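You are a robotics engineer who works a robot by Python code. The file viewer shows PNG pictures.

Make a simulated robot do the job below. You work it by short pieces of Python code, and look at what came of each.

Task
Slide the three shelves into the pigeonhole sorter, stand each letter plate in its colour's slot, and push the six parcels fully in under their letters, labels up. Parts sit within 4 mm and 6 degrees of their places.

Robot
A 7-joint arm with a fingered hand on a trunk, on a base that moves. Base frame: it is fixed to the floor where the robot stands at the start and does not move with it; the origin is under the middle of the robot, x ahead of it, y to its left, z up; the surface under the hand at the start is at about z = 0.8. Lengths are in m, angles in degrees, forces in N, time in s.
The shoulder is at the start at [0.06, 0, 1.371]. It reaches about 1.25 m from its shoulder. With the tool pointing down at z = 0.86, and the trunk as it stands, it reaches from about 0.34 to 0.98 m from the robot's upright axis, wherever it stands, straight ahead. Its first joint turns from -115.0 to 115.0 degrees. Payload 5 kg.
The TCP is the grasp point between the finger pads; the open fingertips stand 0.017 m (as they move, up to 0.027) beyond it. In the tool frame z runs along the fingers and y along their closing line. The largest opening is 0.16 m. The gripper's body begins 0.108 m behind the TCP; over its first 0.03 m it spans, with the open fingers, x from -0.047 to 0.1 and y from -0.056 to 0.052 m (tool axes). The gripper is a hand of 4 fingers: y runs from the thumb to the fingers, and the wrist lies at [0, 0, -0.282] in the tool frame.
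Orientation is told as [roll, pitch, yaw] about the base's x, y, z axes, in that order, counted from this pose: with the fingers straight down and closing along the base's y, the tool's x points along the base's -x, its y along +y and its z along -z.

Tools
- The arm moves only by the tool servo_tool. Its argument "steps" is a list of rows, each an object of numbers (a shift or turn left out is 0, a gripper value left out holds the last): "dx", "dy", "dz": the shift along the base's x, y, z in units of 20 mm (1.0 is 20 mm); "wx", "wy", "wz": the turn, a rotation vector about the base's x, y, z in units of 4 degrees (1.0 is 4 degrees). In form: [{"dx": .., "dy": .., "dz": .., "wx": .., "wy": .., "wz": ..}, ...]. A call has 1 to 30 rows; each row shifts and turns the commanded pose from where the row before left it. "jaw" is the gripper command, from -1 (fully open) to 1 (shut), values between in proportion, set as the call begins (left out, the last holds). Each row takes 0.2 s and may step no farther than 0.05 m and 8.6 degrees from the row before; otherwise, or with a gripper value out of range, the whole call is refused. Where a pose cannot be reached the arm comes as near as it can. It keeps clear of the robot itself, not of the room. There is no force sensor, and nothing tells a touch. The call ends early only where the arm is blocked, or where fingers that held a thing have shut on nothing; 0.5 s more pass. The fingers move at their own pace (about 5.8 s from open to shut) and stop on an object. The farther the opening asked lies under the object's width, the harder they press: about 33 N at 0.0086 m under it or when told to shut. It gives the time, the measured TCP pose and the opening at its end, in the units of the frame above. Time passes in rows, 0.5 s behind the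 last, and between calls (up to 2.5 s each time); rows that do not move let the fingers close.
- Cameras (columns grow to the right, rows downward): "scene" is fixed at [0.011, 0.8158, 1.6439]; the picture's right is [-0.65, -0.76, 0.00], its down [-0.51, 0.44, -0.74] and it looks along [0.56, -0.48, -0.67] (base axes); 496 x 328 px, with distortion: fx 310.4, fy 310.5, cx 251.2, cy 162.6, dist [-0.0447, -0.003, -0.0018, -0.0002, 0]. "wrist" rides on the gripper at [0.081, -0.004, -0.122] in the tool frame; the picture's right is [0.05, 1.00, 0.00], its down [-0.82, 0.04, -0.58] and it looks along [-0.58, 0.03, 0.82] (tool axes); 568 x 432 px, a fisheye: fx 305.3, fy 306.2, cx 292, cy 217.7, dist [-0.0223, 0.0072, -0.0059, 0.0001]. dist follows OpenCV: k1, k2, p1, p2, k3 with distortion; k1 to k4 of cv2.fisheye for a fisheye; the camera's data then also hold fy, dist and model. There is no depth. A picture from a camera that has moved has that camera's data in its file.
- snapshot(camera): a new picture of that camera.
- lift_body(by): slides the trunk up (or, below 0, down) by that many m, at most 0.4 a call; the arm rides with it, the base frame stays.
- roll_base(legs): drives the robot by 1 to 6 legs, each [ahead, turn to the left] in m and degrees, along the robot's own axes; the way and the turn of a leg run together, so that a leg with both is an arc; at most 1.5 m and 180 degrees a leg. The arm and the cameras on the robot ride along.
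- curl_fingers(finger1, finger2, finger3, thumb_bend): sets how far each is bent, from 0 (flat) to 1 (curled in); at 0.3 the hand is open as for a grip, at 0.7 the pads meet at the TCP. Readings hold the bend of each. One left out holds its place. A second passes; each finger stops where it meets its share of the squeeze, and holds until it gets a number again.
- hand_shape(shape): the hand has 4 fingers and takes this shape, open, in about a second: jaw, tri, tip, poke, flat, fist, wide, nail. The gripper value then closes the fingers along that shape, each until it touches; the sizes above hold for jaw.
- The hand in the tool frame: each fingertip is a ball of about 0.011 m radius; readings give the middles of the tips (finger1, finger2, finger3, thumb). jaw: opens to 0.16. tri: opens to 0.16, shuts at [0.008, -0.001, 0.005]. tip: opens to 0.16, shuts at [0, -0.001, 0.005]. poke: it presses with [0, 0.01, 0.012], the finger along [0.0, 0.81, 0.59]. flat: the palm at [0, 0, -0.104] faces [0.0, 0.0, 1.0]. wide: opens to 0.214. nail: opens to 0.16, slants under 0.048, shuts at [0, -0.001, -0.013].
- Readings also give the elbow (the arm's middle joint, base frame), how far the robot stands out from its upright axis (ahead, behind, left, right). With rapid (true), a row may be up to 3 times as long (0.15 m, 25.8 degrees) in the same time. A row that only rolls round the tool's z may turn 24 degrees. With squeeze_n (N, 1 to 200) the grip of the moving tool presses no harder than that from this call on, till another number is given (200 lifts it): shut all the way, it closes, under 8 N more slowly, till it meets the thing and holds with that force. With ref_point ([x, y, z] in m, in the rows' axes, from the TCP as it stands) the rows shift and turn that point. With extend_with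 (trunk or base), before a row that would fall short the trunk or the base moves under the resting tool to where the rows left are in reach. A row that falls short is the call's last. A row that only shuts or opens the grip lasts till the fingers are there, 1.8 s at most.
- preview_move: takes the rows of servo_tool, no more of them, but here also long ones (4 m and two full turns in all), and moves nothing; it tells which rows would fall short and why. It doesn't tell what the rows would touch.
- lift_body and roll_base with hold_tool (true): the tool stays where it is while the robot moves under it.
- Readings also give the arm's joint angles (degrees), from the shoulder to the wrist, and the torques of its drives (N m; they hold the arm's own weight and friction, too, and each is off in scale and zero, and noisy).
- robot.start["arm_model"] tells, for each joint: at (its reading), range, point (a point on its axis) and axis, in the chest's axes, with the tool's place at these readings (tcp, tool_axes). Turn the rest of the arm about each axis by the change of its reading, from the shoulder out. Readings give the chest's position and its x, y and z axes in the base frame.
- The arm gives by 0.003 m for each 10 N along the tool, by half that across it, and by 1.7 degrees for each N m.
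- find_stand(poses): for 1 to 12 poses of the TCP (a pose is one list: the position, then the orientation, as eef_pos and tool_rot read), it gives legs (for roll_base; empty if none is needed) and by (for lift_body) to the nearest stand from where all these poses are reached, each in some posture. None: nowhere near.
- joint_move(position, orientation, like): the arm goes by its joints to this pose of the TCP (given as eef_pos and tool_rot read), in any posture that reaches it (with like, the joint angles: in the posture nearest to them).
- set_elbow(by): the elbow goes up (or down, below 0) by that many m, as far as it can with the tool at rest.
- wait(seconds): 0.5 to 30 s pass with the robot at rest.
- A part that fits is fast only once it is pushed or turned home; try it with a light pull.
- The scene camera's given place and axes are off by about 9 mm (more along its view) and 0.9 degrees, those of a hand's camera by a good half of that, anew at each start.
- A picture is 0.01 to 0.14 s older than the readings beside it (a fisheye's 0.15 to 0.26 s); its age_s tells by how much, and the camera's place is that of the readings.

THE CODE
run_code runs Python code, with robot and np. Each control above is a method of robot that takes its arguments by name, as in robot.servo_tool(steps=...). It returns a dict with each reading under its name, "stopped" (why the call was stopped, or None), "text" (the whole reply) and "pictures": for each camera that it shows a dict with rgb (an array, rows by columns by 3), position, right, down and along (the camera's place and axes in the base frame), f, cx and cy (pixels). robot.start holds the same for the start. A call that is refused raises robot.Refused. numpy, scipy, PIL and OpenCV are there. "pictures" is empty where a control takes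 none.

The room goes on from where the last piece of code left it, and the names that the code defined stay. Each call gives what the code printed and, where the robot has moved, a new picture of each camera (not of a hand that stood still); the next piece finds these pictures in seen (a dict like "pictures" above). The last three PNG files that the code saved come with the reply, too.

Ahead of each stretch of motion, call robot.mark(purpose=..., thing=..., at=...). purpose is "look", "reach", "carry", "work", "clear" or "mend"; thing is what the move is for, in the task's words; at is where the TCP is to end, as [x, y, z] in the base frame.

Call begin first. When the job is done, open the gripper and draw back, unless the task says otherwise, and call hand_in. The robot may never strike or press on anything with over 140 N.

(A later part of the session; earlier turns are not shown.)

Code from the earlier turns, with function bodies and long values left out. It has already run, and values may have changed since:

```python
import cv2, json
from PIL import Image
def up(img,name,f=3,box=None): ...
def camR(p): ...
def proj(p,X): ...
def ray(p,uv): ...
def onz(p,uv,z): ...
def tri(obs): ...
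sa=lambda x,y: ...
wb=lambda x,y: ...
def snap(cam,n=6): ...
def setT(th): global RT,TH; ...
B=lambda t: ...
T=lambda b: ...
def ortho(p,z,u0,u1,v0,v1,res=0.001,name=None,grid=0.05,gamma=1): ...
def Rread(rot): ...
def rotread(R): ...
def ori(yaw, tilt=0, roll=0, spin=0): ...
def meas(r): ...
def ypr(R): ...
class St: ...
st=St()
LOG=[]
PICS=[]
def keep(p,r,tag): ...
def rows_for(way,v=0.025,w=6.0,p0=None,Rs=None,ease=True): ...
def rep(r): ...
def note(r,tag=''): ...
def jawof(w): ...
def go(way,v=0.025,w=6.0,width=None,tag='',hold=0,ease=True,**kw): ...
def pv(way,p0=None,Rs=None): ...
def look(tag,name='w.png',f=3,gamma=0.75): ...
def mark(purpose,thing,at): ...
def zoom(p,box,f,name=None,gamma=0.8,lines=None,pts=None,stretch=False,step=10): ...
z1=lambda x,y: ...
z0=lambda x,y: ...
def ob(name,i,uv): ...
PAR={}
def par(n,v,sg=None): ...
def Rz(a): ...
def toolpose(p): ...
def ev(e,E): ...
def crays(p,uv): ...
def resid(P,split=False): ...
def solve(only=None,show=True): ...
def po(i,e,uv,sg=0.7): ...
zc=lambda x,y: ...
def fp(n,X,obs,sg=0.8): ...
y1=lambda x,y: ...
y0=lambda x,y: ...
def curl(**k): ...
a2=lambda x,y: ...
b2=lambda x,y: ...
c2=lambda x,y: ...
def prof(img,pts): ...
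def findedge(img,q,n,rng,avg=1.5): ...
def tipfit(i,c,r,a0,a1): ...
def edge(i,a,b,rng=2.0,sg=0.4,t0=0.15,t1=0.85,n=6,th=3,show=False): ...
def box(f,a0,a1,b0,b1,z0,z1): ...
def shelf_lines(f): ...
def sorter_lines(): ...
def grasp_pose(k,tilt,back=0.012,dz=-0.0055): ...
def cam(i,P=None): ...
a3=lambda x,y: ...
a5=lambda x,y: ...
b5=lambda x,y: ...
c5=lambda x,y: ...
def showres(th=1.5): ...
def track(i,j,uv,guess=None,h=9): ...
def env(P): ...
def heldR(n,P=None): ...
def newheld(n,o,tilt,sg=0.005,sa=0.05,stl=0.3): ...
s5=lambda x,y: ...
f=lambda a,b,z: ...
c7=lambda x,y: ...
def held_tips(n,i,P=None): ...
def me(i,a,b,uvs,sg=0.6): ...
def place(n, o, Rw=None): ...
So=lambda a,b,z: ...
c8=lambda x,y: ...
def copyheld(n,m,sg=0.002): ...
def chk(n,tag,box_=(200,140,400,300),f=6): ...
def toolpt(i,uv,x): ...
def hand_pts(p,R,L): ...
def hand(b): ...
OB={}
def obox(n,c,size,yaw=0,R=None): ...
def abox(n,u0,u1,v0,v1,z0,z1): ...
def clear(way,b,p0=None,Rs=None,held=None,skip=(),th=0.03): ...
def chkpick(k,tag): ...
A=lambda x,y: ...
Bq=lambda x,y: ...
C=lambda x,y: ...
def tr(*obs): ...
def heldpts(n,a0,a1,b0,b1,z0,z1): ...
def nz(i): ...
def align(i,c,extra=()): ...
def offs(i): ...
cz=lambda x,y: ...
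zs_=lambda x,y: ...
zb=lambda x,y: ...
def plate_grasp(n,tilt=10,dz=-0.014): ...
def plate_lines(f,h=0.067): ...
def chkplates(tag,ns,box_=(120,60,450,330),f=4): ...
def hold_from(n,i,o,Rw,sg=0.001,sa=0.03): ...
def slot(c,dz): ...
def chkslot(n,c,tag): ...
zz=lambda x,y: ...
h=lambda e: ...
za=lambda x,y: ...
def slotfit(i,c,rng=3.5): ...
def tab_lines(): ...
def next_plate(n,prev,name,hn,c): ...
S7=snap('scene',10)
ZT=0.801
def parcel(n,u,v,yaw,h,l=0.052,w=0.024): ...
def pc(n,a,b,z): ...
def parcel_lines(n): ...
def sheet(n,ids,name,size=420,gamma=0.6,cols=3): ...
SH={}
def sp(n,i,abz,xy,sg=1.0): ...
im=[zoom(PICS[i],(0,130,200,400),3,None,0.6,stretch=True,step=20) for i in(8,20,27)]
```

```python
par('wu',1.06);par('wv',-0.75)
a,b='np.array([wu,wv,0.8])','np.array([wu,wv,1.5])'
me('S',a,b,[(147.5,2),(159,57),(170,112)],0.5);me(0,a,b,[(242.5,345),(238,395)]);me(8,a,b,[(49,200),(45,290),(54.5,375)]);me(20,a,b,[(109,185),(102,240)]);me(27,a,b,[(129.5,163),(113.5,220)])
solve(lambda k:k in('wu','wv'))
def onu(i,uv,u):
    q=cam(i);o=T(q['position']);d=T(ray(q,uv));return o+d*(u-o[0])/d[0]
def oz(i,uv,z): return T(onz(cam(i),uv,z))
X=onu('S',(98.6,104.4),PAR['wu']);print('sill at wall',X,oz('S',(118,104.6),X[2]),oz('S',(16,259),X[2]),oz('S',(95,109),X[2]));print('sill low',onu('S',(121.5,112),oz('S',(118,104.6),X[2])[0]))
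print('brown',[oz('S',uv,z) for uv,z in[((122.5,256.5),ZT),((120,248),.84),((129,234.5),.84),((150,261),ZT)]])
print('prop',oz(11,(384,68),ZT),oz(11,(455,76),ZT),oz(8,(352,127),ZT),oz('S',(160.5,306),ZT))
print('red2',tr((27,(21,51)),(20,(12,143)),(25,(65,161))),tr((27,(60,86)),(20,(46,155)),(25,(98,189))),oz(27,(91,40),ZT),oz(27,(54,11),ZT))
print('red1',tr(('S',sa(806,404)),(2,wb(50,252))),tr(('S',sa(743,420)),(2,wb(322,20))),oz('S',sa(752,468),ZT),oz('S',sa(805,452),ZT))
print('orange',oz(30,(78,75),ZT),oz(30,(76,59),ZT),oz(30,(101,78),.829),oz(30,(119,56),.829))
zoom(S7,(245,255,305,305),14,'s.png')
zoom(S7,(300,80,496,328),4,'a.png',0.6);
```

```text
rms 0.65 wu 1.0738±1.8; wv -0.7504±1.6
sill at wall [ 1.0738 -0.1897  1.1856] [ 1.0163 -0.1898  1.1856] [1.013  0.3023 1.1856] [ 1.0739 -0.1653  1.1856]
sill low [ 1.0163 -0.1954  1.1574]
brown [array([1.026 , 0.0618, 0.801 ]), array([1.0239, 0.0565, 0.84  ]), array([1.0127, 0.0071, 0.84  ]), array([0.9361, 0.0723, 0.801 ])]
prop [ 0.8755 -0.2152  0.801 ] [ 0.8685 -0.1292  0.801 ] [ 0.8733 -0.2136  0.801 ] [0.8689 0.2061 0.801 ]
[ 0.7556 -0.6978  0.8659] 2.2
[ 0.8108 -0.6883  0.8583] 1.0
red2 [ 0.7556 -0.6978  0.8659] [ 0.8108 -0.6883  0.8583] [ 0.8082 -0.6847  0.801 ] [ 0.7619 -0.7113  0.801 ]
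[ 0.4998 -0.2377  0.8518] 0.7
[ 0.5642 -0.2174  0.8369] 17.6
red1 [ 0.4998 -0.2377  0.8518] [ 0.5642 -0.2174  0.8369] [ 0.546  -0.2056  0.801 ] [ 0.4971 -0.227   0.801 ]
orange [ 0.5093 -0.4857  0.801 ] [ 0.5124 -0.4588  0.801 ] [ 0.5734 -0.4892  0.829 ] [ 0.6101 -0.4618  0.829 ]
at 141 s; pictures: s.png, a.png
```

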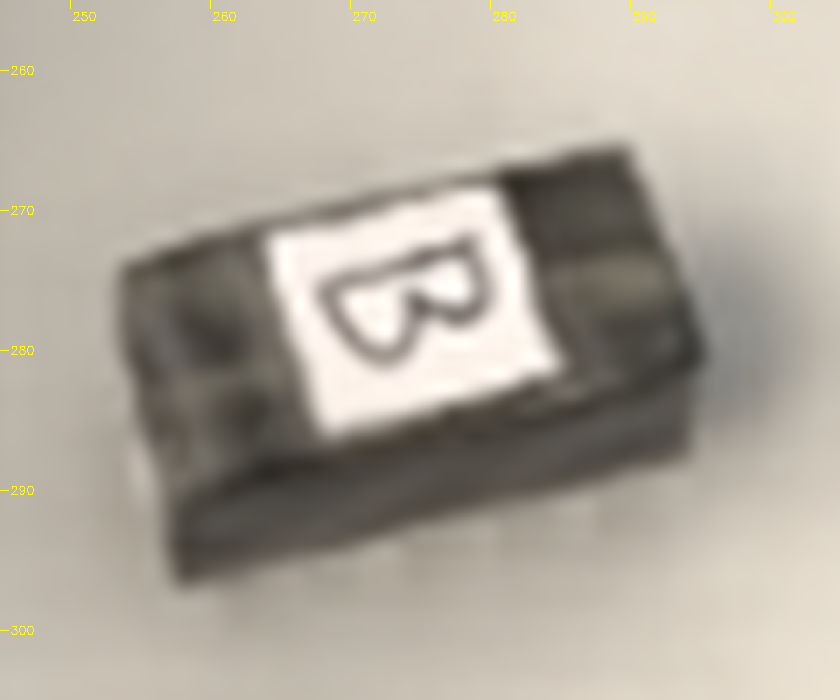

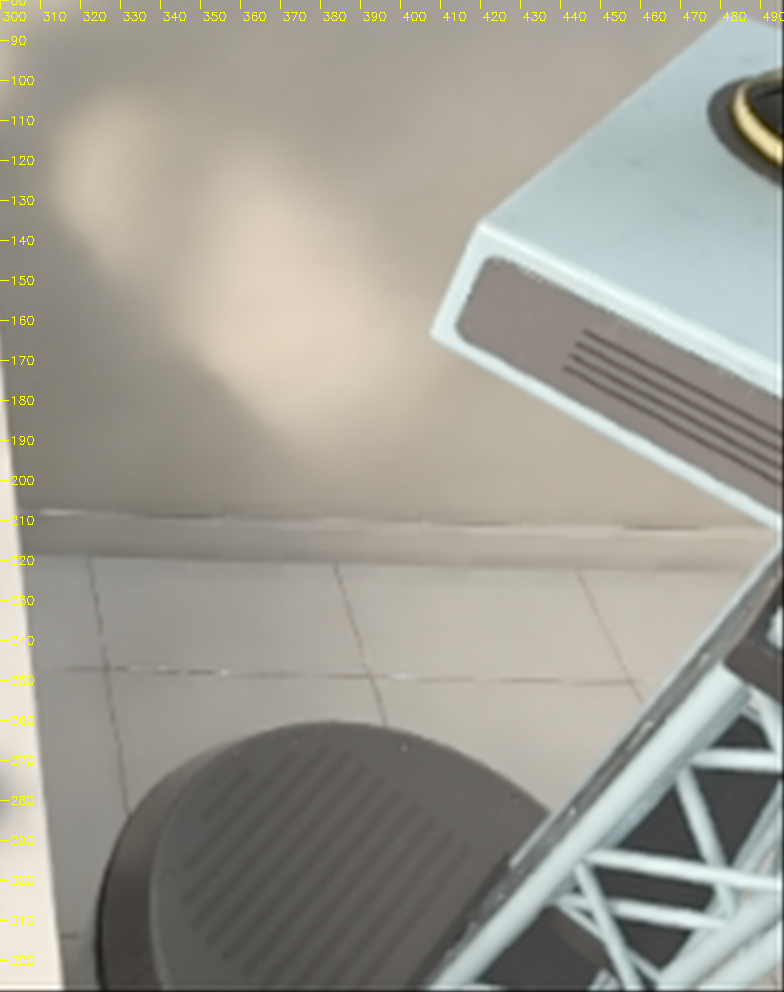

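```python
abox('table',.45,1.054,-.74,1.0,.7,.800);abox('wallR',-1,1.2,-1,-.748,0,3);abox('wallB',1.072,1.3,-1,2,0,3);abox('sill',1.013,1.1,-.196,.8,1.155,1.188)
abox('prop',.69,.876,-.215,.207,.79,.803);obox('brown',[.975,.04,.82],[.1,.056,.045],-5)
obox('red2',[.783,-.695,.83],[.062,.018,.065],15);obox('red1',[.523,-.222,.826],[.06,.016,.054],22);abox('orange',.573,.61,-.49,-.458,.79,.831);abox('orange2',.508,.58,-.487,-.458,.79,.81)
abox('gauge',.53,.74,.2,.5,.79,.82)
obox('qA',So(0.0174,PAR['pit'],1.03),[.006,.057,.064])
for k,v in enumerate([-.321,-.401,-.481]): abox('tab%d'%(k+1),.799,.817,v-.02,v+.02,.9355,.949)
del OB['sorter']
abox('plinth',.816,.908,-.529,-.274,.79,.8804);abox('top',.816,.908,-.529,-.274,.9872,.9975);abox('back',.900,.908,-.529,-.274,.88,.99);abox('shelves',.815,.9,-.519,-.284,.9427,.9487)
for k in range(4): v=PAR['sv']+(k-1.5)*PAR['pit'];abox('div%d'%k,.816,.908,v-.0071,v+.0071,.88,.99)
PL=0.0533
for n in['A1','A2','B1','B2','C1','C2']: obox(n,[PAR[n+'_u'],PAR[n+'_v'],ZT+PAR[n+'_h']/2],[2*PL,.0485,PAR[n+'_h']],np.degrees(PAR[n+'_y']))
PINP=np.array([0,0,0.006])
def pgrasp(n,flip,tilt,roll=0,off=0.02,hz=None):
    yaw=np.degrees(PAR[n+'_y'])+180*flip;yaw=(yaw+180)%360-180;R=ori(yaw,tilt,roll)
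    hz=hz or(0.031 if PAR[n+'_h']>.03 else 0.0175)
    return np.array([PAR[n+'_u'],PAR[n+'_v'],ZT+hz])+Rz(np.radians(yaw))@[-off,0,0]-R@PINP,R
OPEN=[1,.535,1,.545];SHUT=[1,.585,1,.6];PUSH=[1,.66,1,.67]
for n,fl,tl,ro in[('A1',0,40,0),('B1',0,40,0),('C1',1,25,0),('C1',1,35,0),('B2',0,20,0),('B2',0,30,0),('C2',0,40,0),('C2',0,30,0),('C2',0,20,0),('C2',0,40,4),('C2',0,30,4),('C2',1,20,0),('A2',0,15,0),('A2',0,25,0),('A2',0,25,5),('A2',1,25,0),('A2',1,25,-5)]:
    g,R=pgrasp(n,fl,tl,ro);print(n,fl,tl,ro,g.round(3),'wrist',(g-R[:,2]*.282).round(3),end=' ');clear([(g,R)],OPEN,p0=g+[0,0,.05],Rs=R,skip=('table',))
def ppose(c,low,depth,tilt,off=0.02,dz=0,hz=None):
    hz=hz or(0.031 if low else 0.0175);R=ori(0,tilt)
    return So(depth-PL-off,c*PAR['pit'],(PAR['z2'] if low else .9487)+hz+dz)-R@PINP,R
for c,low,d,tl in[(1,1,.06,40),(1,1,.06,35),(-1,1,.06,30),(1,0,.05,15),(1,0,.055,25),(1,0,.06,35)]:
    g,R=ppose(c,low,d,tl);print(c,low,d,tl,end=' ');clear([(g,R)],OPEN,p0=g-[.08,0,0],Rs=R,th=.02)
```

```text
A1 0 40 0 [ 0.513 -0.565  0.837] wrist [ 0.51  -0.383  1.053] clear: A1-f1.2.0 6@100%, orange-f1.1.0 27@100%
B1 0 40 0 [0.54  0.122 0.837] wrist [0.367 0.067 1.053] clear: B1-f1.2.0 6@100%, gauge-f2.2.8 26@100%
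C1 1 25 0 [ 0.529 -0.335  0.824] wrist [ 0.428 -0.398  1.08 ] clear: C1-th.3.0 8@88%
C1 1 35 0 [ 0.528 -0.335  0.823] wrist [ 0.391 -0.421  1.054] clear: C1-f1.2.0 7@100%
B2 0 20 0 [ 0.862 -0.618  0.824] wrist [ 0.766 -0.623  1.089] clear: B2-th.3.0 8@100%, plinth-f2.1.0 9@100%, div0-f2.1.0 10@0%, red2-th.1.0 20@100%, shelves-f2.1.0 22@0%
B2 0 30 0 [ 0.862 -0.618  0.824] wrist [ 0.721 -0.625  1.068] clear: B2-th.3.0 8@100%, red2-th.1.0 9@100%, plinth-f2.1.0 10@88%, div0-f2.1.0 10@0%, shelves-f2.1.0 25@0%
C2 0 40 0 [ 0.978 -0.31   0.837] wrist [ 1.024 -0.134  1.053] clear: wallB-wrist -22@0%, sill-wrist -18@0%, C2-f1.2.0 6@100%, div3-th.1.2 7@0%, back-th.1.2 7@0%, plinth-th.1.2 7@88%, shelves-th.1.0 23@0%
C2 0 30 0 [ 0.978 -0.31   0.837] wrist [ 1.013 -0.174  1.081] clear: sill-wrist -46@0%, wallB-wrist -11@0%, div3-th.1.0 1@0%, back-th.1.0 1@0%, plinth-th.1.2 3@100%, C2-f1.2.0 7@100%, shelves-th.1.0 14@0%, top-palm 25@33%
C2 0 20 0 [ 0.978 -0.311  0.838] wrist [ 1.002 -0.218  1.103] clear: sill-wrist -45@0%, back-th.1.0 -3@0%, div3-th.1.0 -3@0%, wallB-wrist -0@0%, plinth-th.1.2 1@100%, shelves-th.1.0 7@0%, C2-th.3.0 8@88%, top-th.0.5 17@0%
C2 0 40 4 [ 0.978 -0.31   0.837] wrist [ 1.009 -0.13   1.052] clear: sill-wrist -17@0%, wallB-wrist -7@0%, div3-th.1.2 5@0%, back-th.1.2 5@0%, plinth-th.1.2 5@88%, C2-f1.2.0 6@100%, shelves-th.1.0 23@0%
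C2 0 30 4 [ 0.978 -0.31   0.837] wrist [ 0.997 -0.17   1.081] clear: sill-wrist -41@0%, div3-th.1.0 -1@0%, back-th.1.0 -1@0%, plinth-th.1.0 -1@100%, wallB-wrist 5@0%, C2-f1.2.0 7@100%, shelves-th.1.0 13@0%, top-palm 17@22%
C2 1 20 0 [ 0.967 -0.354  0.838] wrist [ 0.943 -0.447  1.103] clear: div2-f2.0.8 -19@0%, plinth-f2.1.5 -18@100%, back-f2.0.8 -17@0%, shelves-f2.1.0 -12@0%, top-palm -12@0%, div1-palm -3@77%, C2-th.3.0 8@88%, div0-cam 28@0%
A2 0 15 0 [ 0.978 -0.118  0.824] wrist [ 0.969 -0.046  1.097] clear: sill-wrist -25@0%, A2-th.3.0 8@100%, wallB-f2.1.0 16@0%
A2 0 25 0 [ 0.978 -0.117  0.824] wrist [0.963 0.001 1.08 ] clear: sill-wrist -14@0%, A2-th.3.0 8@88%, wallB-f2.1.0 17@0%
A2 0 25 5 [ 0.977 -0.117  0.824] wrist [ 0.94  -0.002  1.079] clear: sill-wrist 8@0%, A2-th.3.0 8@88%, wallB-f2.1.0 22@0%
A2 1 25 0 [ 0.984 -0.162  0.824] wrist [ 0.999 -0.28   1.08 ] clear: wallB-wrist 3@0%, A2-th.3.0 8@88%, sill-wrist 19@0%
A2 1 25 -5 [ 0.983 -0.162  0.824] wrist [ 0.976 -0.283  1.079] clear: A2-th.3.0 8@100%, wallB-th.1.0 11@0%, sill-wrist 28@0%
1 1 0.06 40 clear: div2-th.3.0 2@100%, div3-f2.3.0 3@100%, tab1-f3.2.0 3@100%, tab2-th.2.0 4@100%, shelves-f3.2.0 11@100%, top-f3.1.2 16@100%
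1 1 0.06 35 clear: div2-th.3.0 2@100%, tab2-th.2.0 2@100%, div3-f2.3.0 3@100%, tab1-f3.2.0 3@100%, shelves-f3.2.0 8@100%, top-f3.1.0 11@100%, slots-f3.1.0 18@100%
-1 1 0.06 30 clear: tab2-f2.2.0 -3@100%, div1-f3.1.0 1@100%, div0-th.3.0 2@100%, tab3-f3.2.0 3@92%, shelves-f3.2.0 5@100%, top-f3.1.0 6@100%, slots-f3.1.0 14@100%
1 0 0.05 15 clear: slots-f3.2.0 1@100%, top-f3.2.0 7@100%, qA-f3.2.0 8@100%, div2-th.3.0 12@100%, div3-f2.3.0 13@100%, tab2-th.3.0 13@100%, shelves-th.3.0 17@100%, tab1-th.3.0 19@100%
1 0 0.055 25 clear: slots-f3.2.0 5@100%, div2-th.3.0 7@100%, div3-f2.3.0 8@100%, top-f3.2.0 10@100%, qA-f3.2.0 12@100%, tab2-th.3.0 12@100%, shelves-th.3.0 14@100%, tab1-th.3.0 18@100%
1 0 0.06 35 clear: div2-th.3.0 2@100%, div3-f2.3.0 3@100%, slots-f3.2.0 9@100%, top-th.2.5 10@100%, shelves-th.3.0 11@100%, tab2-th.3.0 12@100%, qA-f3.2.0 16@100%, tab1-th.3.0 18@100%
at 141 s; pictures: none, as the robot has not moved
```

```python
n='A1';g,R=pgrasp(n,0,40)
p1=st.p+[-0.03,0,0.05]
way=[([0.62,-0.47,1.02],ori(-89,28)),(g+[0,0.012,0.06],R),(g+[0,0.004,0.02],R),(g+[0,0,0.0015],R)]
clear(way,OPEN,p0=p1,Rs=st.R)
mark('clear','green letter plate A',p1)
r=go([(st.p+[0,0,0.004],None)],width=0.03,hold=2,squeeze_n=33)
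r=go([(st.p+[0,0,0.036],None),(p1,None)],width=0.066)
mark('reach','tall parcel A',g)
r=curl(finger1=1,finger2=OPEN[1],finger3=1,thumb_bend=OPEN[3])
r=go(way[:2],v=0.026);r=go(way[2:],v=0.014,hold=1);print(r['fingertips'],r['bend'],T(r['elbow']))
def chkpar(n,tag):
    look(tag,None);q=cam(-1);zoom(q,(60,40,520,400),3,'a.png',0.6,lines=parcel_lines(n),step=20)
    Rp=Rz(PAR[n+'_y']);print([Rp.T@(q['tp']+q['tR']@t-[PAR[n+'_u'],PAR[n+'_v'],ZT]) for t in q['tips'][[1,3]]])
chkpar(n,'at A1')
```

```text
clear: A1-f1.2.0 6@100%, qA-f2.3.0 15@7%, table-th.3.0 22@100%, qB-f2.3.0 26@10%, orange-f1.1.0 28@100%
t 142.0 stop None | p [ 0.8307 -0.3209  1.0501] ypr [-87.4  10.1   4. ] | err mm [ 0.8 -1.3 -4. ] deg [-0.2 -0.  -0.2] | w 0.0195 q [-37.7, 56.6, -12.9, 77.9, 3.9, 39.2, -20.4]
t 143.4 stop None | p [ 0.7998 -0.3197  1.0969] ypr [-87.4  10.1   4.1] | err mm [-0.1 -0.  -3.2] deg [-0.2 -0.1 -0.1] | w 0.0654 q [-37.7, 50.3, -13.1, 84.3, 3.1, 38.9, -21.1]
t 144.6 stop None | p [ 0.7999 -0.3198  1.0968] ypr [-87.4  10.1   4. ] | err mm [ 0.  -0.2 -3.3] deg [-0.2 -0.  -0.2] | w 0.0354 q [-37.7, 50.3, -13.1, 84.1, 3.1, 39.1, -21.1]
  tips [[0.0296, -0.0094, -0.0129], [0.0005, 0.0436, 0.0058], [-0.0297, -0.0079, -0.0128], [-0.0006, -0.0455, 0.0043]] bend [0.81, 0.53, 0.81, 0.54]
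t 148.7 stop None | p [ 0.5111 -0.5528  0.8924] ypr [-89.3  40.1   0.2] | err mm [-1.4 -0.2 -4.2] deg [-0.1 -0.2 -0.2] | w 0.043 q [-46.1, 75.5, -41.0, 109.2, -0.6, -9.1, -9.7]
t 150.3 stop None | p [ 0.5113 -0.565   0.835 ] ypr [-89.3  40.1   0.2] | err mm [-1.2 -0.3 -3.1] deg [-0.1 -0.2 -0.2] | w 0.043 q [-44.3, 82.1, -40.0, 103.8, 1.2, -9.8, -8.4]
[[0.03, -0.0254, -0.0532], [0.0005, 0.0436, 0.0058], [-0.0302, -0.0245, -0.0522], [-0.0007, -0.033, -0.0041]] [1.0, 0.53, 1.0, 0.55] [ 0.5387 -0.0903  1.4046]
pic 41 at A1
[array([-0.0209,  0.0433,  0.0296]), array([-0.0265, -0.0334,  0.0376])]
at 150 s; pictures: scene, wrist, a.png
```

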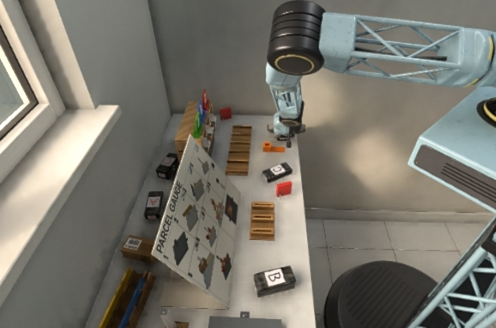

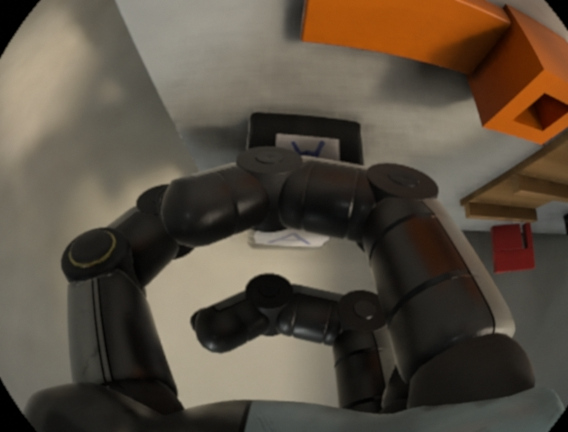

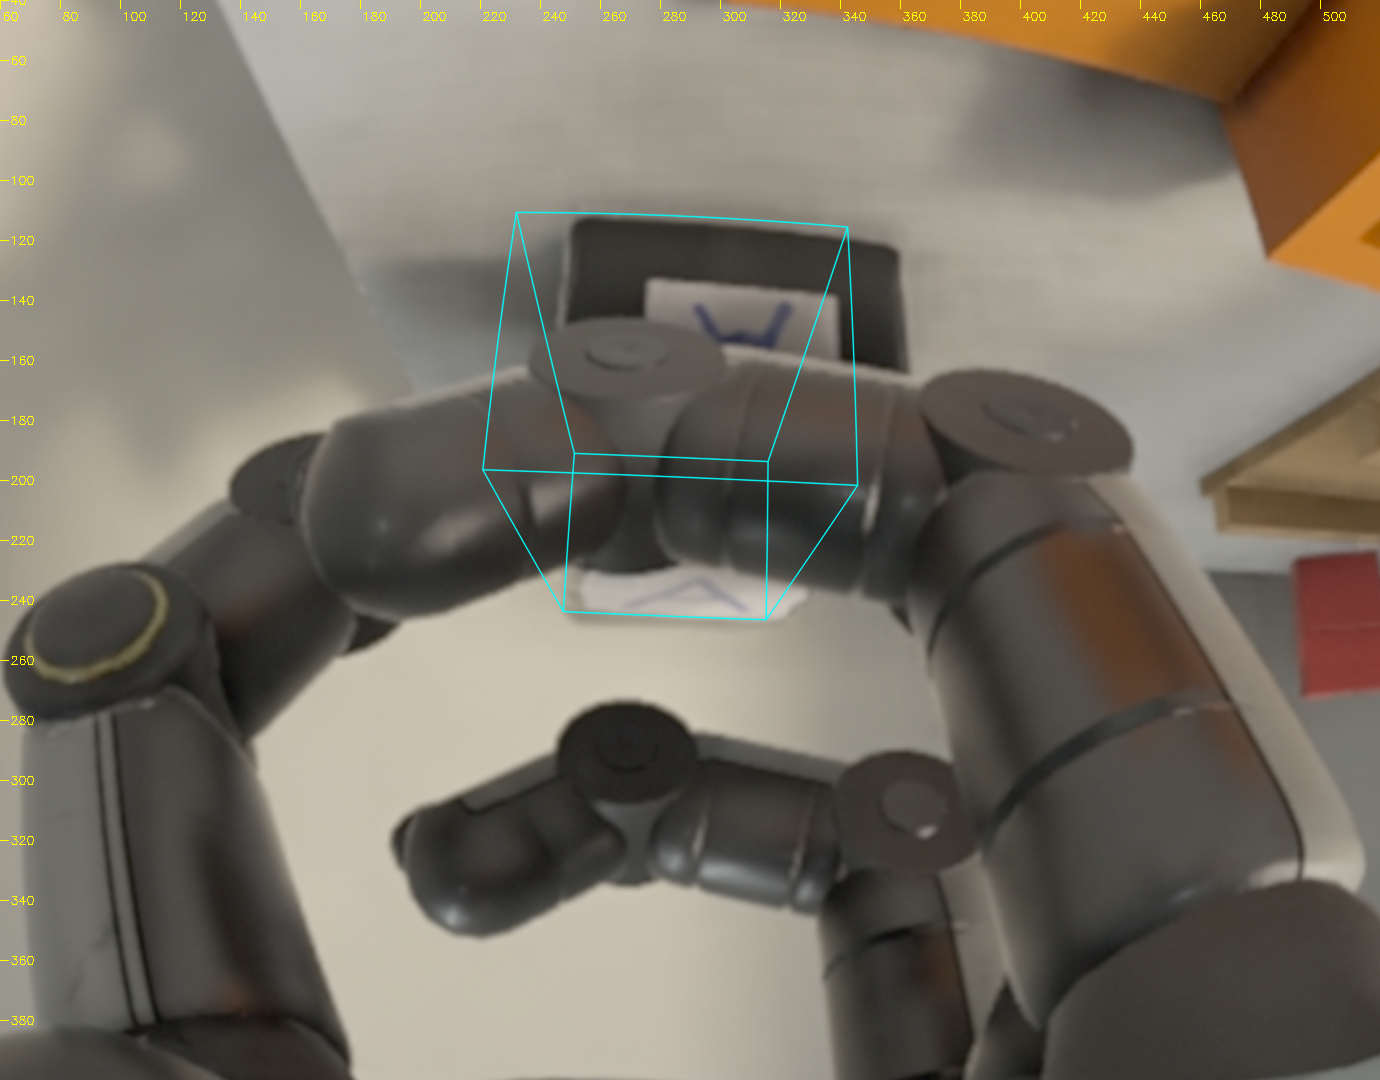

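```python
for l in LOG[-3:]: print(l[1]['time_s'],l[1]['fingertips'],l[1]['bend'],l[1]['joint torques'])
S8=snap('scene');q=cam(41)
zoom(cam(S8),(260,100,315,160),16,'s.png',lines=parcel_lines('A1'),pts=[q['tp']+q['tR']@t for t in q['tips']])
zoom(q,(120,100,400,290),5,'a.png',0.5);print(proj(q,B(env(PAR)['Pt']('oh'))))
```

```text
144.6 [[0.0296, -0.0094, -0.0129], [0.0005, 0.0436, 0.0058], [-0.0297, -0.0079, -0.0128], [-0.0006, -0.0455, 0.0043]] [0.81, 0.53, 0.81, 0.54] [1.31, -56.75, -3.62, -14.37, -0.38, -0.6, 0.33]
148.7 [[0.03, -0.0254, -0.0532], [0.0005, 0.0436, 0.0058], [-0.0302, -0.0245, -0.0522], [-0.0007, -0.033, -0.0041]] [1.0, 0.53, 1.0, 0.46] [-0.45, -48.91, -13.91, -1.49, 0.09, -0.59, 0.24]
150.3 [[0.03, -0.0254, -0.0532], [0.0005, 0.0436, 0.0058], [-0.0302, -0.0245, -0.0522], [-0.0007, -0.033, -0.0041]] [1.0, 0.53, 1.0, 0.55] [1.03, -49.99, -14.15, 0.35, -0.04, -0.51, 0.23]
[545.6774 112.3277]
at 150 s; pictures: s.png, a.png
```

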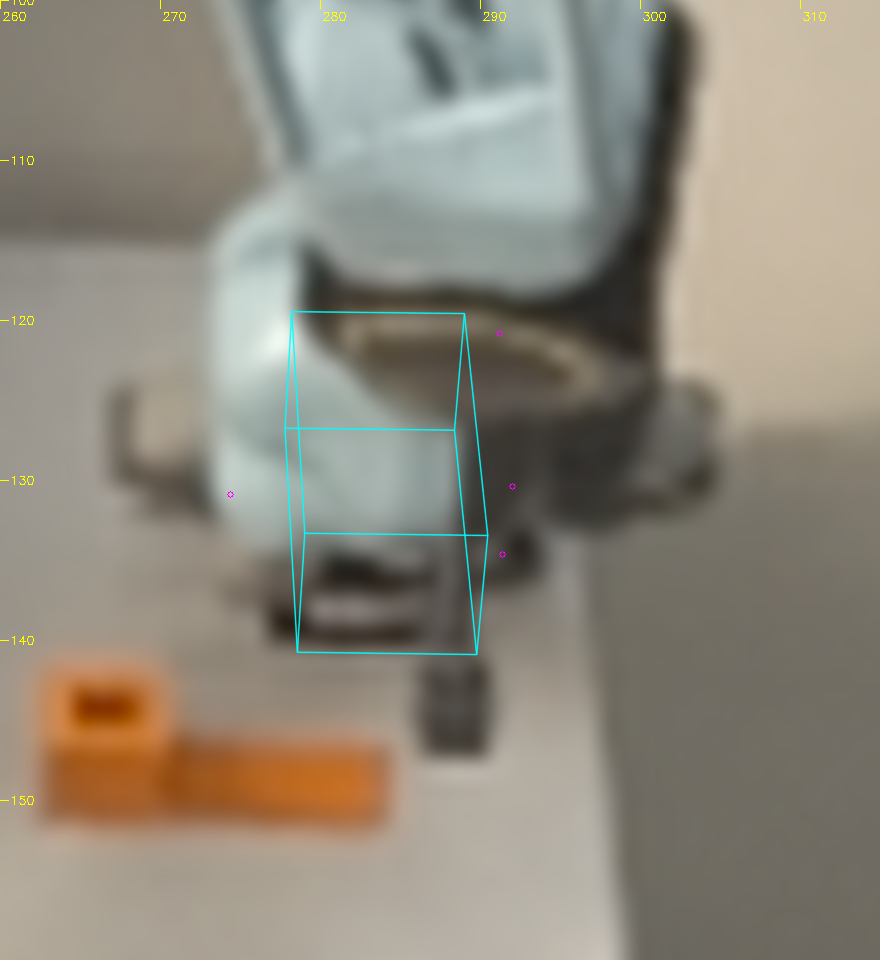

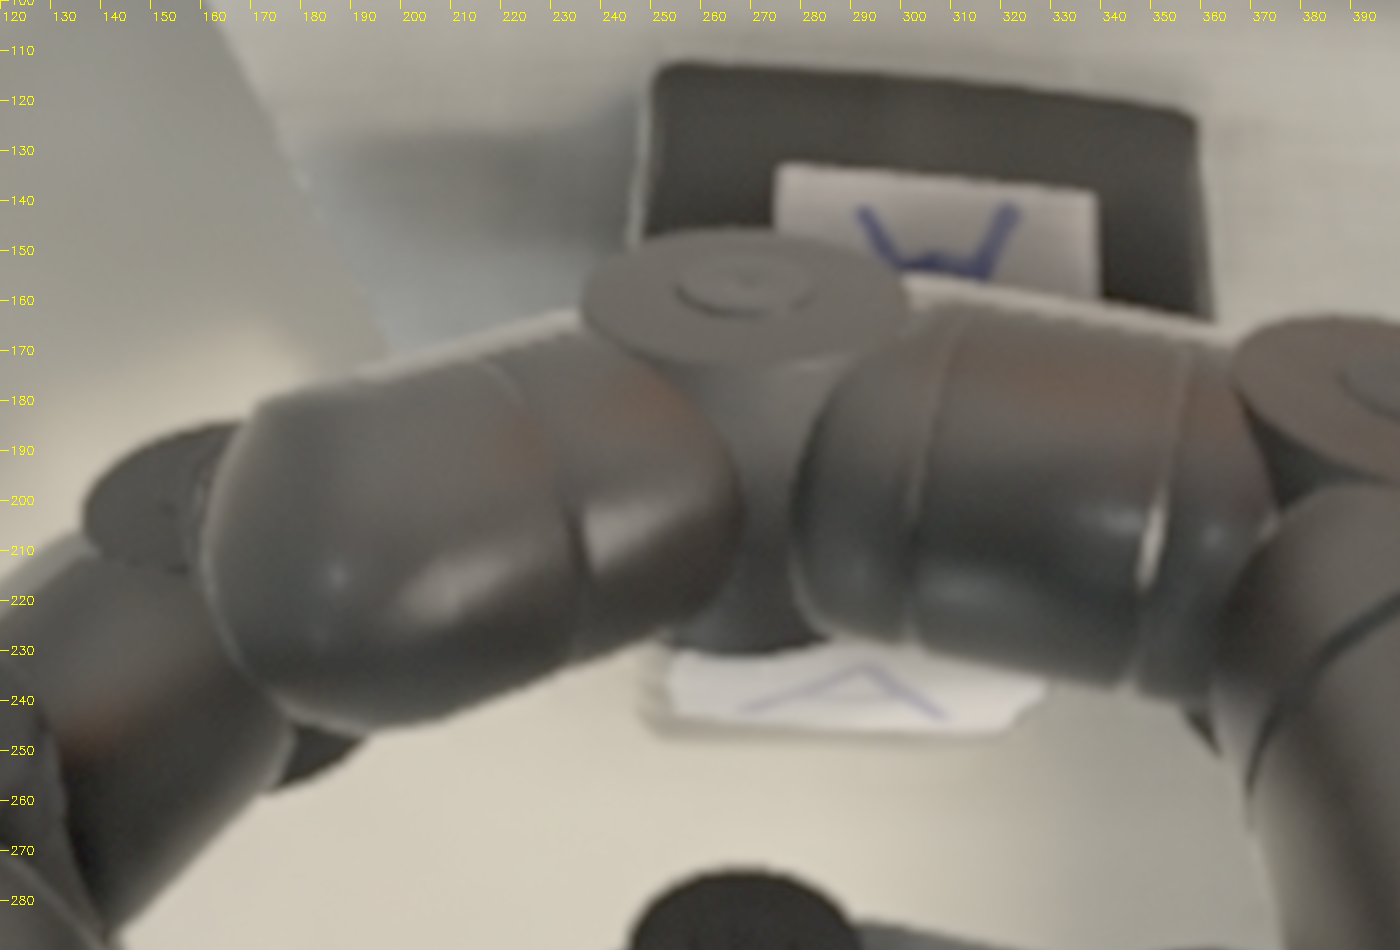

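```python
for t,r,p,R in LOG[-28:]:
    print(t,r['time_s'],r.get('shape'),r.get('bend'),np.round(r['fingertips'][3],4),np.round(r['fingertips'][1],4),np.round(r['fingertips'][0],4),np.round(r['fingertips'][2],4))
q=cam(-1); zoom(q,(0,0,568,432),2,'a.png',0.7,lines=parcel_lines('A1'),step=40)
s=snap('scene'); up(s['rgb'],'b.png',2)
```

```text
95.7 jaw [0.64, 0.64, 0.64, 0.64] [-0.0004 -0.0251  0.0042] [-0.001   0.0216  0.0059] [0.0295 0.0225 0.0064] [-0.0305  0.0218  0.006 ]
 97.4 jaw [0.7, 0.7, 0.7, 0.7] [-0.0001 -0.0129  0.0039] [0.0003 0.0098 0.0063] [0.0306 0.0087 0.0065] [-0.0306  0.0097  0.0064]
 102.8 jaw [0.7, 0.7, 0.7, 0.7] [-0.0001 -0.0129  0.0039] [0.0003 0.0098 0.0063] [0.0306 0.0087 0.0065] [-0.0306  0.0097  0.0064]
 103.3 jaw [0.7, 0.7, 0.7, 0.7] [-0.0001 -0.0129  0.0039] [0.0003 0.0098 0.0063] [0.0306 0.0087 0.0065] [-0.0306  0.0097  0.0064]
 104.6 jaw [0.7, 0.7, 0.7, 0.7] [-0.0001 -0.0129  0.0039] [0.0003 0.0098 0.0063] [0.0306 0.0087 0.0065] [-0.0306  0.0097  0.0064]
 106.1 jaw [0.7, 0.7, 0.7, 0.7] [-0.0003 -0.0119  0.0029] [0.0003 0.0098 0.0063] [0.0306 0.0087 0.0065] [-0.0306  0.0097  0.0064]
 106.5 jaw [0.7, 0.7, 0.7, 0.7] [-0.0003 -0.0119  0.0029] [0.0003 0.0098 0.0063] [0.0306 0.0087 0.0065] [-0.0306  0.0097  0.0064]
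 107.6 jaw [0.66, 0.66, 0.65, 0.65] [ 0.     -0.0233  0.004 ] [-0.0001  0.0203  0.0061] [0.0304 0.0188 0.0053] [-0.0298  0.0203  0.0056]
 112.5 jaw [0.64, 0.64, 0.64, 0.63] [-0.0003 -0.0248  0.004 ] [-0.0001  0.0223  0.0064] [0.0299 0.0219 0.0058] [-0.03    0.0231  0.0061]
 113.6 jaw [0.64, 0.64, 0.64, 0.63] [-0.0003 -0.0248  0.004 ] [-0.0001  0.0223  0.0064] [0.0299 0.0219 0.0058] [-0.03    0.0231  0.0061]
 115.3 jaw [0.7, 0.7, 0.7, 0.7] [-0.0006 -0.0119  0.0043] [0.0003 0.0105 0.0053] [0.03   0.0097 0.0067] [-0.0305  0.0105  0.0061]
 120.5 jaw [0.7, 0.7, 0.7, 0.7] [-0.0006 -0.0119  0.0043] [0.0003 0.0105 0.0053] [0.03   0.0097 0.0067] [-0.0305  0.0105  0.0061]
 121.0 jaw [0.7, 0.7, 0.7, 0.7] [-0.0006 -0.0119  0.0043] [0.0003 0.0105 0.0053] [0.03   0.0097 0.0067] [-0.0305  0.0105  0.0061]
 122.5 jaw [0.7, 0.7, 0.7, 0.7] [-0.0006 -0.0119  0.0043] [0.0003 0.0105 0.0053] [0.0298 0.0094 0.0061] [-0.0305  0.0105  0.0061]
 123.5 jaw [0.71, 0.7, 0.7, 0.7] [-0.0006 -0.0119  0.0043] [0.0003 0.0105 0.0053] [0.0298 0.0094 0.0061] [-0.0305  0.0105  0.0061]
 124.6 jaw [0.66, 0.66, 0.66, 0.65] [ 0.0001 -0.0217  0.003 ] [0.0005 0.0202 0.0058] [0.0302 0.0187 0.0058] [-0.0302  0.0193  0.0068]
 129.6 jaw [0.64, 0.64, 0.64, 0.64] [ 0.0001 -0.0251  0.0044] [-0.0003  0.0219  0.0066] [0.0299 0.0224 0.0065] [-0.0307  0.0221  0.0056]
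 130.6 jaw [0.64, 0.64, 0.64, 0.64] [ 0.0001 -0.0251  0.0044] [-0.0003  0.0219  0.0066] [0.0299 0.0224 0.0065] [-0.0307  0.0221  0.0056]
 132.3 jaw [0.7, 0.7, 0.7, 0.69] [-0.0013 -0.0131  0.004 ] [-0.0004  0.0098  0.0059] [0.0297 0.0097 0.0063] [-0.0301  0.0083  0.0062]
 138.0 jaw [0.7, 0.7, 0.71, 0.7] [-0.0013 -0.0131  0.004 ] [-0.0004  0.0098  0.0059] [0.0297 0.0097 0.0063] [-0.0298  0.0081  0.0056]
 138.6 jaw [0.7, 0.7, 0.71, 0.7] [-0.0013 -0.0131  0.004 ] [-0.0004  0.0098  0.0059] [0.0304 0.0116 0.0061] [-0.0298  0.0081  0.0056]
 140.0 jaw [0.7, 0.7, 0.71, 0.7] [-0.0013 -0.0131  0.004 ] [-0.0004  0.0098  0.0059] [0.0304 0.0116 0.0061] [-0.0298  0.0081  0.0056]
 140.9 jaw [0.7, 0.7, 0.71, 0.7] [-0.0002 -0.0112  0.0035] [-0.0004  0.0098  0.0059] [0.0305 0.0099 0.0064] [-0.0298  0.0081  0.0056]
 142.0 jaw [0.65, 0.65, 0.66, 0.65] [ 0.0006 -0.0223  0.0042] [0.0001 0.0195 0.0068] [0.03   0.0202 0.0059] [-0.0306  0.0189  0.0052]
 143.4 jaw [0.54, 0.54, 0.54, 0.53] [-0.0006 -0.0455  0.0043] [-0.0007  0.0435  0.0073] [0.0303 0.0429 0.0061] [-0.0307  0.0429  0.0067]
curl 144.6 fingers [0.81, 0.53, 0.81, 0.54] [-0.0006 -0.0455  0.0043] [0.0005 0.0436 0.0058] [ 0.0296 -0.0094 -0.0129] [-0.0297 -0.0079 -0.0128]
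 148.7 fingers [1.0, 0.53, 1.0, 0.46] [-0.0007 -0.033  -0.0041] [0.0005 0.0436 0.0058] [ 0.03   -0.0254 -0.0532] [-0.0302 -0.0245 -0.0522]
 150.3 fingers [1.0, 0.53, 1.0, 0.55] [-0.0007 -0.033  -0.0041] [0.0005 0.0436 0.0058] [ 0.03   -0.0254 -0.0532] [-0.0302 -0.0245 -0.0522]
at 150 s; pictures: a.png, b.png
```

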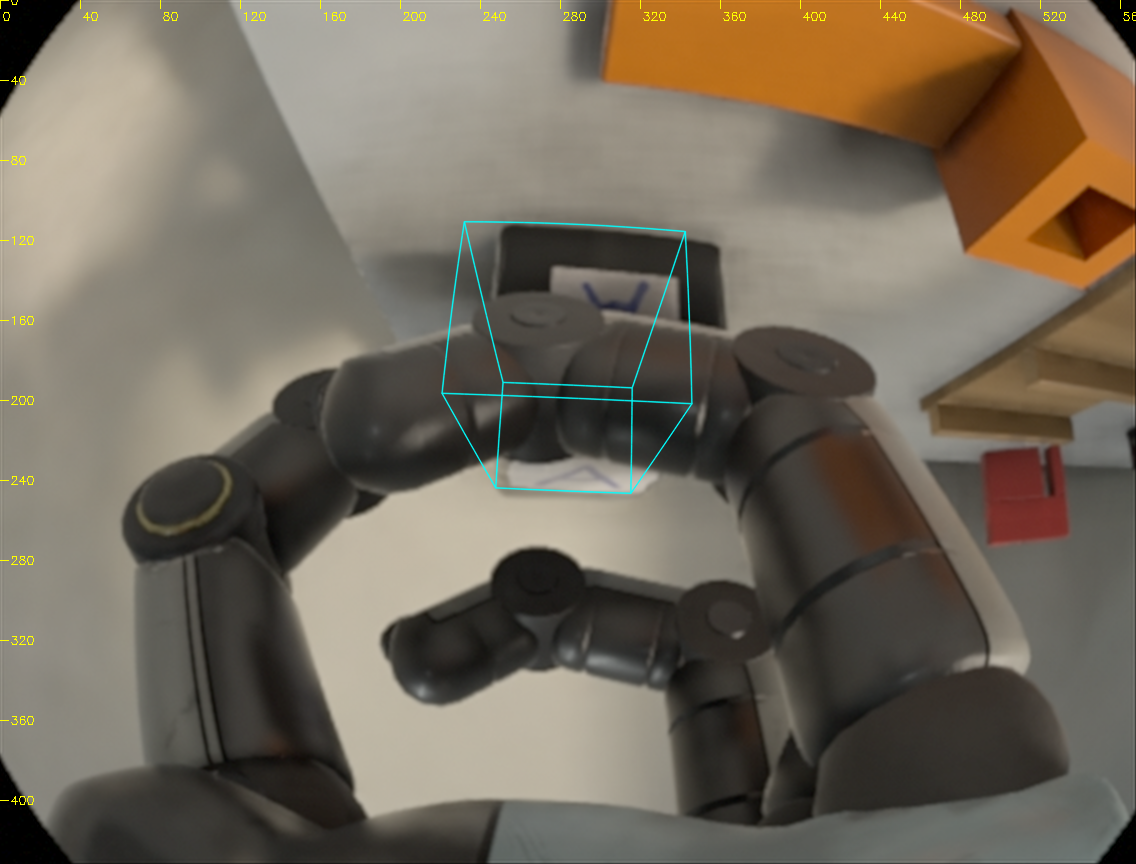

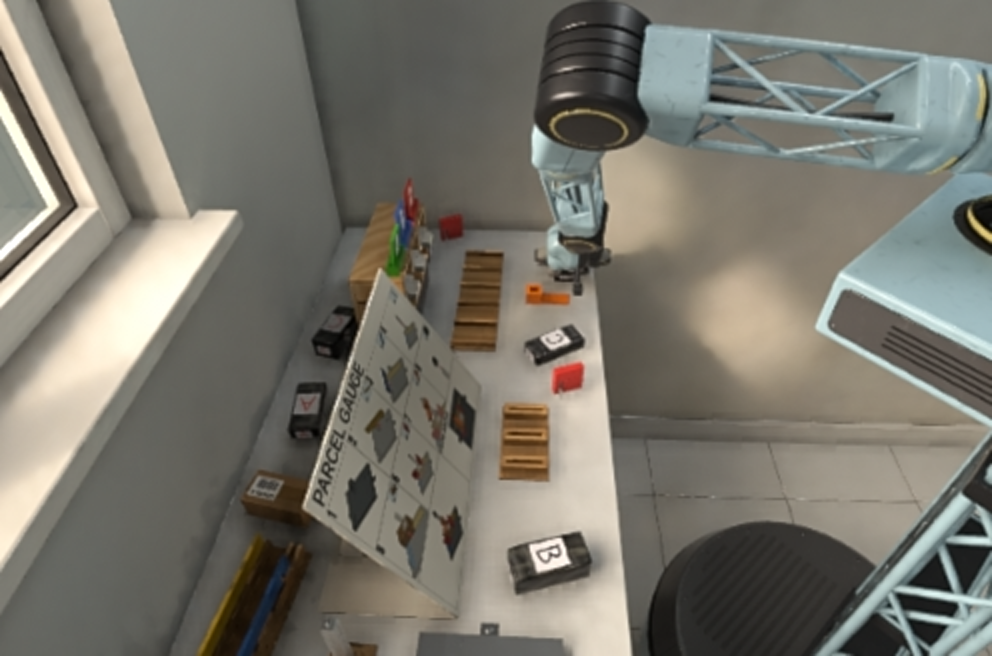

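```python
for i,p in enumerate(PICS):
    q=cam(i); print(i,p.get('tag'),np.round(q['tp'],3),np.round(q['tips'][3],4),np.round(q['tips'][0],3),np.round(q['tips'][2],3))
for t,r,p,R in LOG[-4:]: print(r['text'])
```

```text
0 start [ 0.668 -0.182  1.177] [-0.0001 -0.0919  0.0038] [0.03  0.09  0.008] [-0.031  0.09   0.007]
1 way to shelf 1 [ 0.632 -0.31   1.   ] [ 0.0003 -0.093   0.0038] [ 0.03   0.125 -0.015] [-0.03   0.125 -0.015]
2 above shelf 1 [ 0.675 -0.295  0.895] [ 0.0004 -0.0493  0.0041] [0.03  0.097 0.003] [-0.03  -0.017 -0.009]
3 at shelf 1 [ 0.684 -0.297  0.822] [ 0.0004 -0.0493  0.0041] [0.03  0.097 0.003] [-0.03  -0.027 -0.049]
4 gripped shelf 1 [ 0.683 -0.296  0.824] [-0.0002 -0.0328  0.0079] [ 0.03   0.115 -0.008] [-0.029 -0.025 -0.052]
5 shelf 1 before green [ 0.688 -0.323  0.95 ] [ 0.0002 -0.0301  0.0095] [0.03  0.09  0.006] [-0.029 -0.025 -0.052]
6 still [ 0.689 -0.322  0.95 ] [ 0.0002 -0.0301  0.0095] [0.03  0.08  0.007] [-0.029 -0.025 -0.052]
7 levelled [ 0.704 -0.323  0.845] [ 0.     -0.0177  0.0057] [0.03  0.068 0.007] [-0.029 -0.025 -0.052]
8 shelf 1 at groove [ 0.701 -0.334  0.945] [ 0.     -0.0177  0.0057] [0.03  0.068 0.007] [-0.029 -0.025 -0.052]
9 shelf 1 at mouth [ 0.712 -0.334  0.945] [ 0.     -0.0177  0.0057] [0.03  0.068 0.007] [-0.029 -0.025 -0.052]
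10 shelf 1 part in [ 0.738 -0.334  0.948] [ 0.     -0.0177  0.0057] [0.03  0.068 0.007] [-0.029 -0.025 -0.052]
11 shelf 1 home [ 0.796 -0.335  0.946] [ 0.     -0.0164  0.0053] [0.03  0.068 0.007] [-0.029 -0.025 -0.052]
12 shelf 1 pull [ 0.794 -0.334  0.947] [ 0.0001 -0.0168  0.0051] [0.03  0.068 0.007] [-0.029 -0.025 -0.052]
13 shelf 1 seen on the way [ 0.701 -0.369  0.94 ] [ 0.0002 -0.0452  0.0035] [0.03  0.099 0.001] [-0.029 -0.025 -0.052]
14 at shelf 2 [ 0.685 -0.417  0.825] [ 0.0002 -0.0452  0.0035] [ 0.03   0.113 -0.005] [-0.029 -0.025 -0.052]
15 gripped shelf 2 [ 0.684 -0.416  0.825] [ 0.0001 -0.0364  0.0083] [ 0.03   0.113 -0.005] [-0.029 -0.025 -0.052]
16 gripped shelf 2 [ 0.687 -0.414  0.825] [-0.0005 -0.0286  0.0069] [ 0.03   0.113 -0.005] [-0.029 -0.025 -0.052]
17 over tab 2 [ 0.687 -0.413  0.831] [-0.0001 -0.0389  0.0035] [ 0.03   0.113 -0.005] [-0.029 -0.025 -0.052]
18 gripped shelf 2 [ 0.686 -0.415  0.827] [ 0.0009 -0.0215  0.0071] [ 0.03   0.113 -0.005] [-0.029 -0.025 -0.052]
19 tight shelf 2 [ 0.668 -0.414  0.833] [-0.0001 -0.0211  0.0069] [ 0.03   0.113 -0.005] [-0.029 -0.025 -0.052]
20 shelf 2 at groove [ 0.697 -0.41   0.95 ] [-0.0001 -0.0211  0.0069] [ 0.03   0.113 -0.005] [-0.029 -0.025 -0.052]
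21 shelf 2 at mouth [ 0.711 -0.411  0.952] [-0.0001 -0.0211  0.0069] [ 0.03   0.113 -0.005] [-0.029 -0.025 -0.052]
22 shelf 2 home [ 0.797 -0.411  0.953] [-0.0004 -0.0198  0.0071] [ 0.03   0.113 -0.005] [-0.029 -0.025 -0.052]
23 over tab 3 [ 0.708 -0.536  0.833] [ 0.0008 -0.0388  0.0033] [0.03  0.091 0.006] [-0.029 -0.025 -0.052]
24 gripped shelf 3 [ 0.706 -0.535  0.828] [ 0.0005 -0.0266  0.0052] [0.03  0.091 0.006] [-0.029 -0.025 -0.052]
25 shelf 3 at groove [ 0.698 -0.484  0.95 ] [-0.0002 -0.0276  0.0059] [0.03  0.091 0.007] [-0.029 -0.025 -0.052]
26 shelf 3 at mouth [ 0.714 -0.483  0.953] [-0.0002 -0.0276  0.0059] [0.03  0.091 0.007] [-0.029 -0.025 -0.052]
27 shelf 3 home [ 0.796 -0.484  0.953] [-0.0002 -0.0276  0.0059] [0.03  0.091 0.007] [-0.029 -0.025 -0.052]
28 over plate C [ 0.602 -0.089  0.908] [-0.0004 -0.0251  0.0042] [0.03  0.022 0.006] [-0.03   0.022  0.006]
29 gripped C [ 0.602 -0.091  0.864] [-0.0001 -0.0129  0.0039] [0.031 0.009 0.006] [-0.031  0.01   0.006]
30 C over slot [ 0.833 -0.479  1.082] [-0.0001 -0.0129  0.0039] [0.031 0.009 0.006] [-0.031  0.01   0.006]
31 C at slot [ 0.832 -0.482  1.075] [-0.0001 -0.0129  0.0039] [0.031 0.009 0.006] [-0.031  0.01   0.006]
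32 C in slot [ 0.832 -0.482  1.054] [-0.0003 -0.0119  0.0029] [0.031 0.009 0.006] [-0.031  0.01   0.006]
33 C pressed [ 0.833 -0.481  1.053] [-0.0003 -0.0119  0.0029] [0.031 0.009 0.006] [-0.031  0.01   0.006]
34 gripped pB [ 0.603 -0.145  0.864] [-0.0006 -0.0119  0.0043] [0.03  0.01  0.007] [-0.03   0.01   0.006]
35 pB over slot [ 0.83  -0.399  1.079] [-0.0006 -0.0119  0.0043] [0.03  0.01  0.007] [-0.03   0.01   0.006]
36 B pressed [ 0.834 -0.401  1.054] [-0.0006 -0.0119  0.0043] [0.03  0.009 0.006] [-0.03   0.01   0.006]
37 at plate A [ 0.602 -0.036  0.863] [ 0.0001 -0.0251  0.0044] [0.03  0.022 0.006] [-0.031  0.022  0.006]
38 gripped pA [ 0.598 -0.038  0.864] [-0.0013 -0.0131  0.004 ] [0.03  0.01  0.006] [-0.03   0.008  0.006]
39 pA over slot [ 0.835 -0.319  1.078] [-0.0013 -0.0131  0.004 ] [0.03  0.012 0.006] [-0.03   0.008  0.006]
40 A pressed [ 0.831 -0.32   1.053] [-0.0002 -0.0112  0.0035] [0.03  0.01  0.006] [-0.03   0.008  0.006]
41 at A1 [ 0.512 -0.564  0.835] [-0.0007 -0.033  -0.0041] [ 0.03  -0.025 -0.053] [-0.03  -0.024 -0.052]
time_s: 143.4
eef_pos: [0.7824, 0.3601, 1.0969]
tool_rot: [4.2, -10.1, -41.6]
grip_width: 0.0654
shape: jaw
bend: [0.54, 0.54, 0.54, 0.53]
fingertips: [[0.0303, 0.0429, 0.0061], [-0.0007, 0.0435, 0.0073], [-0.0307, 0.0429, 0.0067], [-0.0006, -0.0455, 0.0043]]
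joint angles: [-37.7, 50.3, -13.1, 84.3, 3.1, 38.9, -21.1]
joint torques: [0.15, -56.19, -4.23, -14.63, -0.33, -0.48, 0.29]
elbow: [0.3905, 0.2424, 1.6571]
joints allow a turn about the tool's z of: [230.0, -190.0]
trunk travel left (down, up): [-0.726, 0.264]
robot x, y, heading: [-0.0013, -0.0001, -0.2]
stands out: [0.861, 0.31, 0.454, 0.35]
chest position: [-0.0006, 0.0, 1.3703]
chest axes: [[1.0, 0.0, 0.0], [0.0, 1.0, -0.0003], [0.0, 0.0003, 1.0]]
time_s: 144.6
eef_pos: [0.7826, 0.3601, 1.0968]
tool_rot: [4.1, -10.1, -41.6]
grip_width: 0.0354
shape: fingers
bend: [0.81, 0.53, 0.81, 0.54]
fingertips: [[0.0296, -0.0094, -0.0129], [0.0005, 0.0436, 0.0058], [-0.0297, -0.0079, -0.0128], [-0.0006, -0.0455, 0.0043]]
joint angles: [-37.7, 50.3, -13.1, 84.1, 3.1, 39.1, -21.1]
joint torques: [1.31, -56.75, -3.62, -14.37, -0.38, -0.6, 0.33]
elbow: [0.3905, 0.2424, 1.6571]
trunk travel left (down, up): [-0.726, 0.264]
robot x, y, heading: [-0.0013, -0.0001, -0.2]
stands out: [0.847, 0.31, 0.443, 0.35]
chest position: [-0.0006, 0.0, 1.3703]
chest axes: [[1.0, 0.0, -0.0001], [0.0, 1.0, -0.0003], [0.0001, 0.0003, 1.0]]
time_s: 148.7
eef_pos: [0.7528, -0.0098, 0.8924]
tool_rot: [0.3, -40.1, -43.0]
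grip_width: 0.043
shape: fingers
bend: [1.0, 0.53, 1.0, 0.46]
fingertips: [[0.03, -0.0254, -0.0532], [0.0005, 0.0436, 0.0058], [-0.0302, -0.0245, -0.0522], [-0.0007, -0.033, -0.0041]]
joint angles: [-46.1, 75.5, -41.0, 109.2, -0.6, -9.1, -9.7]
joint torques: [-0.45, -48.91, -13.91, -1.49, 0.09, -0.59, 0.24]
elbow: [0.4196, 0.3337, 1.4632]
joints allow a turn about the tool's z of: [320.0, -170.0]
trunk travel left (down, up): [-0.726, 0.264]
robot x, y, heading: [-0.0013, -0.0001, -0.2]
stands out: [0.806, 0.31, 0.431, 0.35]
chest position: [-0.0005, -0.0005, 1.3702]
chest axes: [[1.0, 0.0, -0.0002], [0.0, 1.0, 0.0001], [0.0002, -0.0001, 1.0]]
time_s: 150.3
eef_pos: [0.7618, -0.018, 0.835]
tool_rot: [0.3, -40.1, -43.0]
grip_width: 0.043
shape: fingers
bend: [1.0, 0.53, 1.0, 0.55]
fingertips: [[0.03, -0.0254, -0.0532], [0.0005, 0.0436, 0.0058], [-0.0302, -0.0245, -0.0522], [-0.0007, -0.033, -0.0041]]
joint angles: [-44.3, 82.1, -40.0, 103.8, 1.2, -9.8, -8.4]
joint torques: [1.03, -49.99, -14.15, 0.35, -0.04, -0.51, 0.23]
elbow: [0.4363, 0.3286, 1.4046]
joints allow a turn about the tool's z of: [320.0, -140.0]
trunk travel left (down, up): [-0.726, 0.264]
robot x, y, heading: [-0.0013, -0.0001, -0.2]
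stands out: [0.816, 0.31, 0.426, 0.35]
chest position: [-0.0005, -0.0001, 1.3701]
chest axes: [[1.0, 0.0, -0.0002], [0.0, 1.0, -0.0002], [0.0002, 0.0002, 1.0]]
at 150 s; pictures: none, as the robot has not moved
```

```python
mark('mend','tall parcel A',st.p)
r=curl(thumb_bend=0.51)
r=robot.snapshot(camera='wrist'); print(r['fingertips'],r['bend'])
```

```text
t 151.2 stop None | p [ 0.5113 -0.565   0.8352] ypr [-89.3  40.1   0.2] | err mm [-1.2 -0.3 -2.9] deg [-0.1 -0.2 -0.2] | w 0.0451 q [-44.3, 82.1, -40.0, 103.8, 1.2, -9.9, -8.4]
  tips [[0.03, -0.0254, -0.0532], [0.0005, 0.0436, 0.0058], [-0.0302, -0.0245, -0.0522], [-0.0002, -0.0385, -0.0032]] bend [1.0, 0.53, 1.0, 0.44]
Traceback (most recent call last):
  File "code74", line 3, in <module>
    r=robot.snapshot(camera='wrist'); print(r['fingertips'],r['bend'])
                                            ~^^^^^^^^^^^^^^
KeyError: 'fingertips'
at 151 s; pictures: scene, wrist
```

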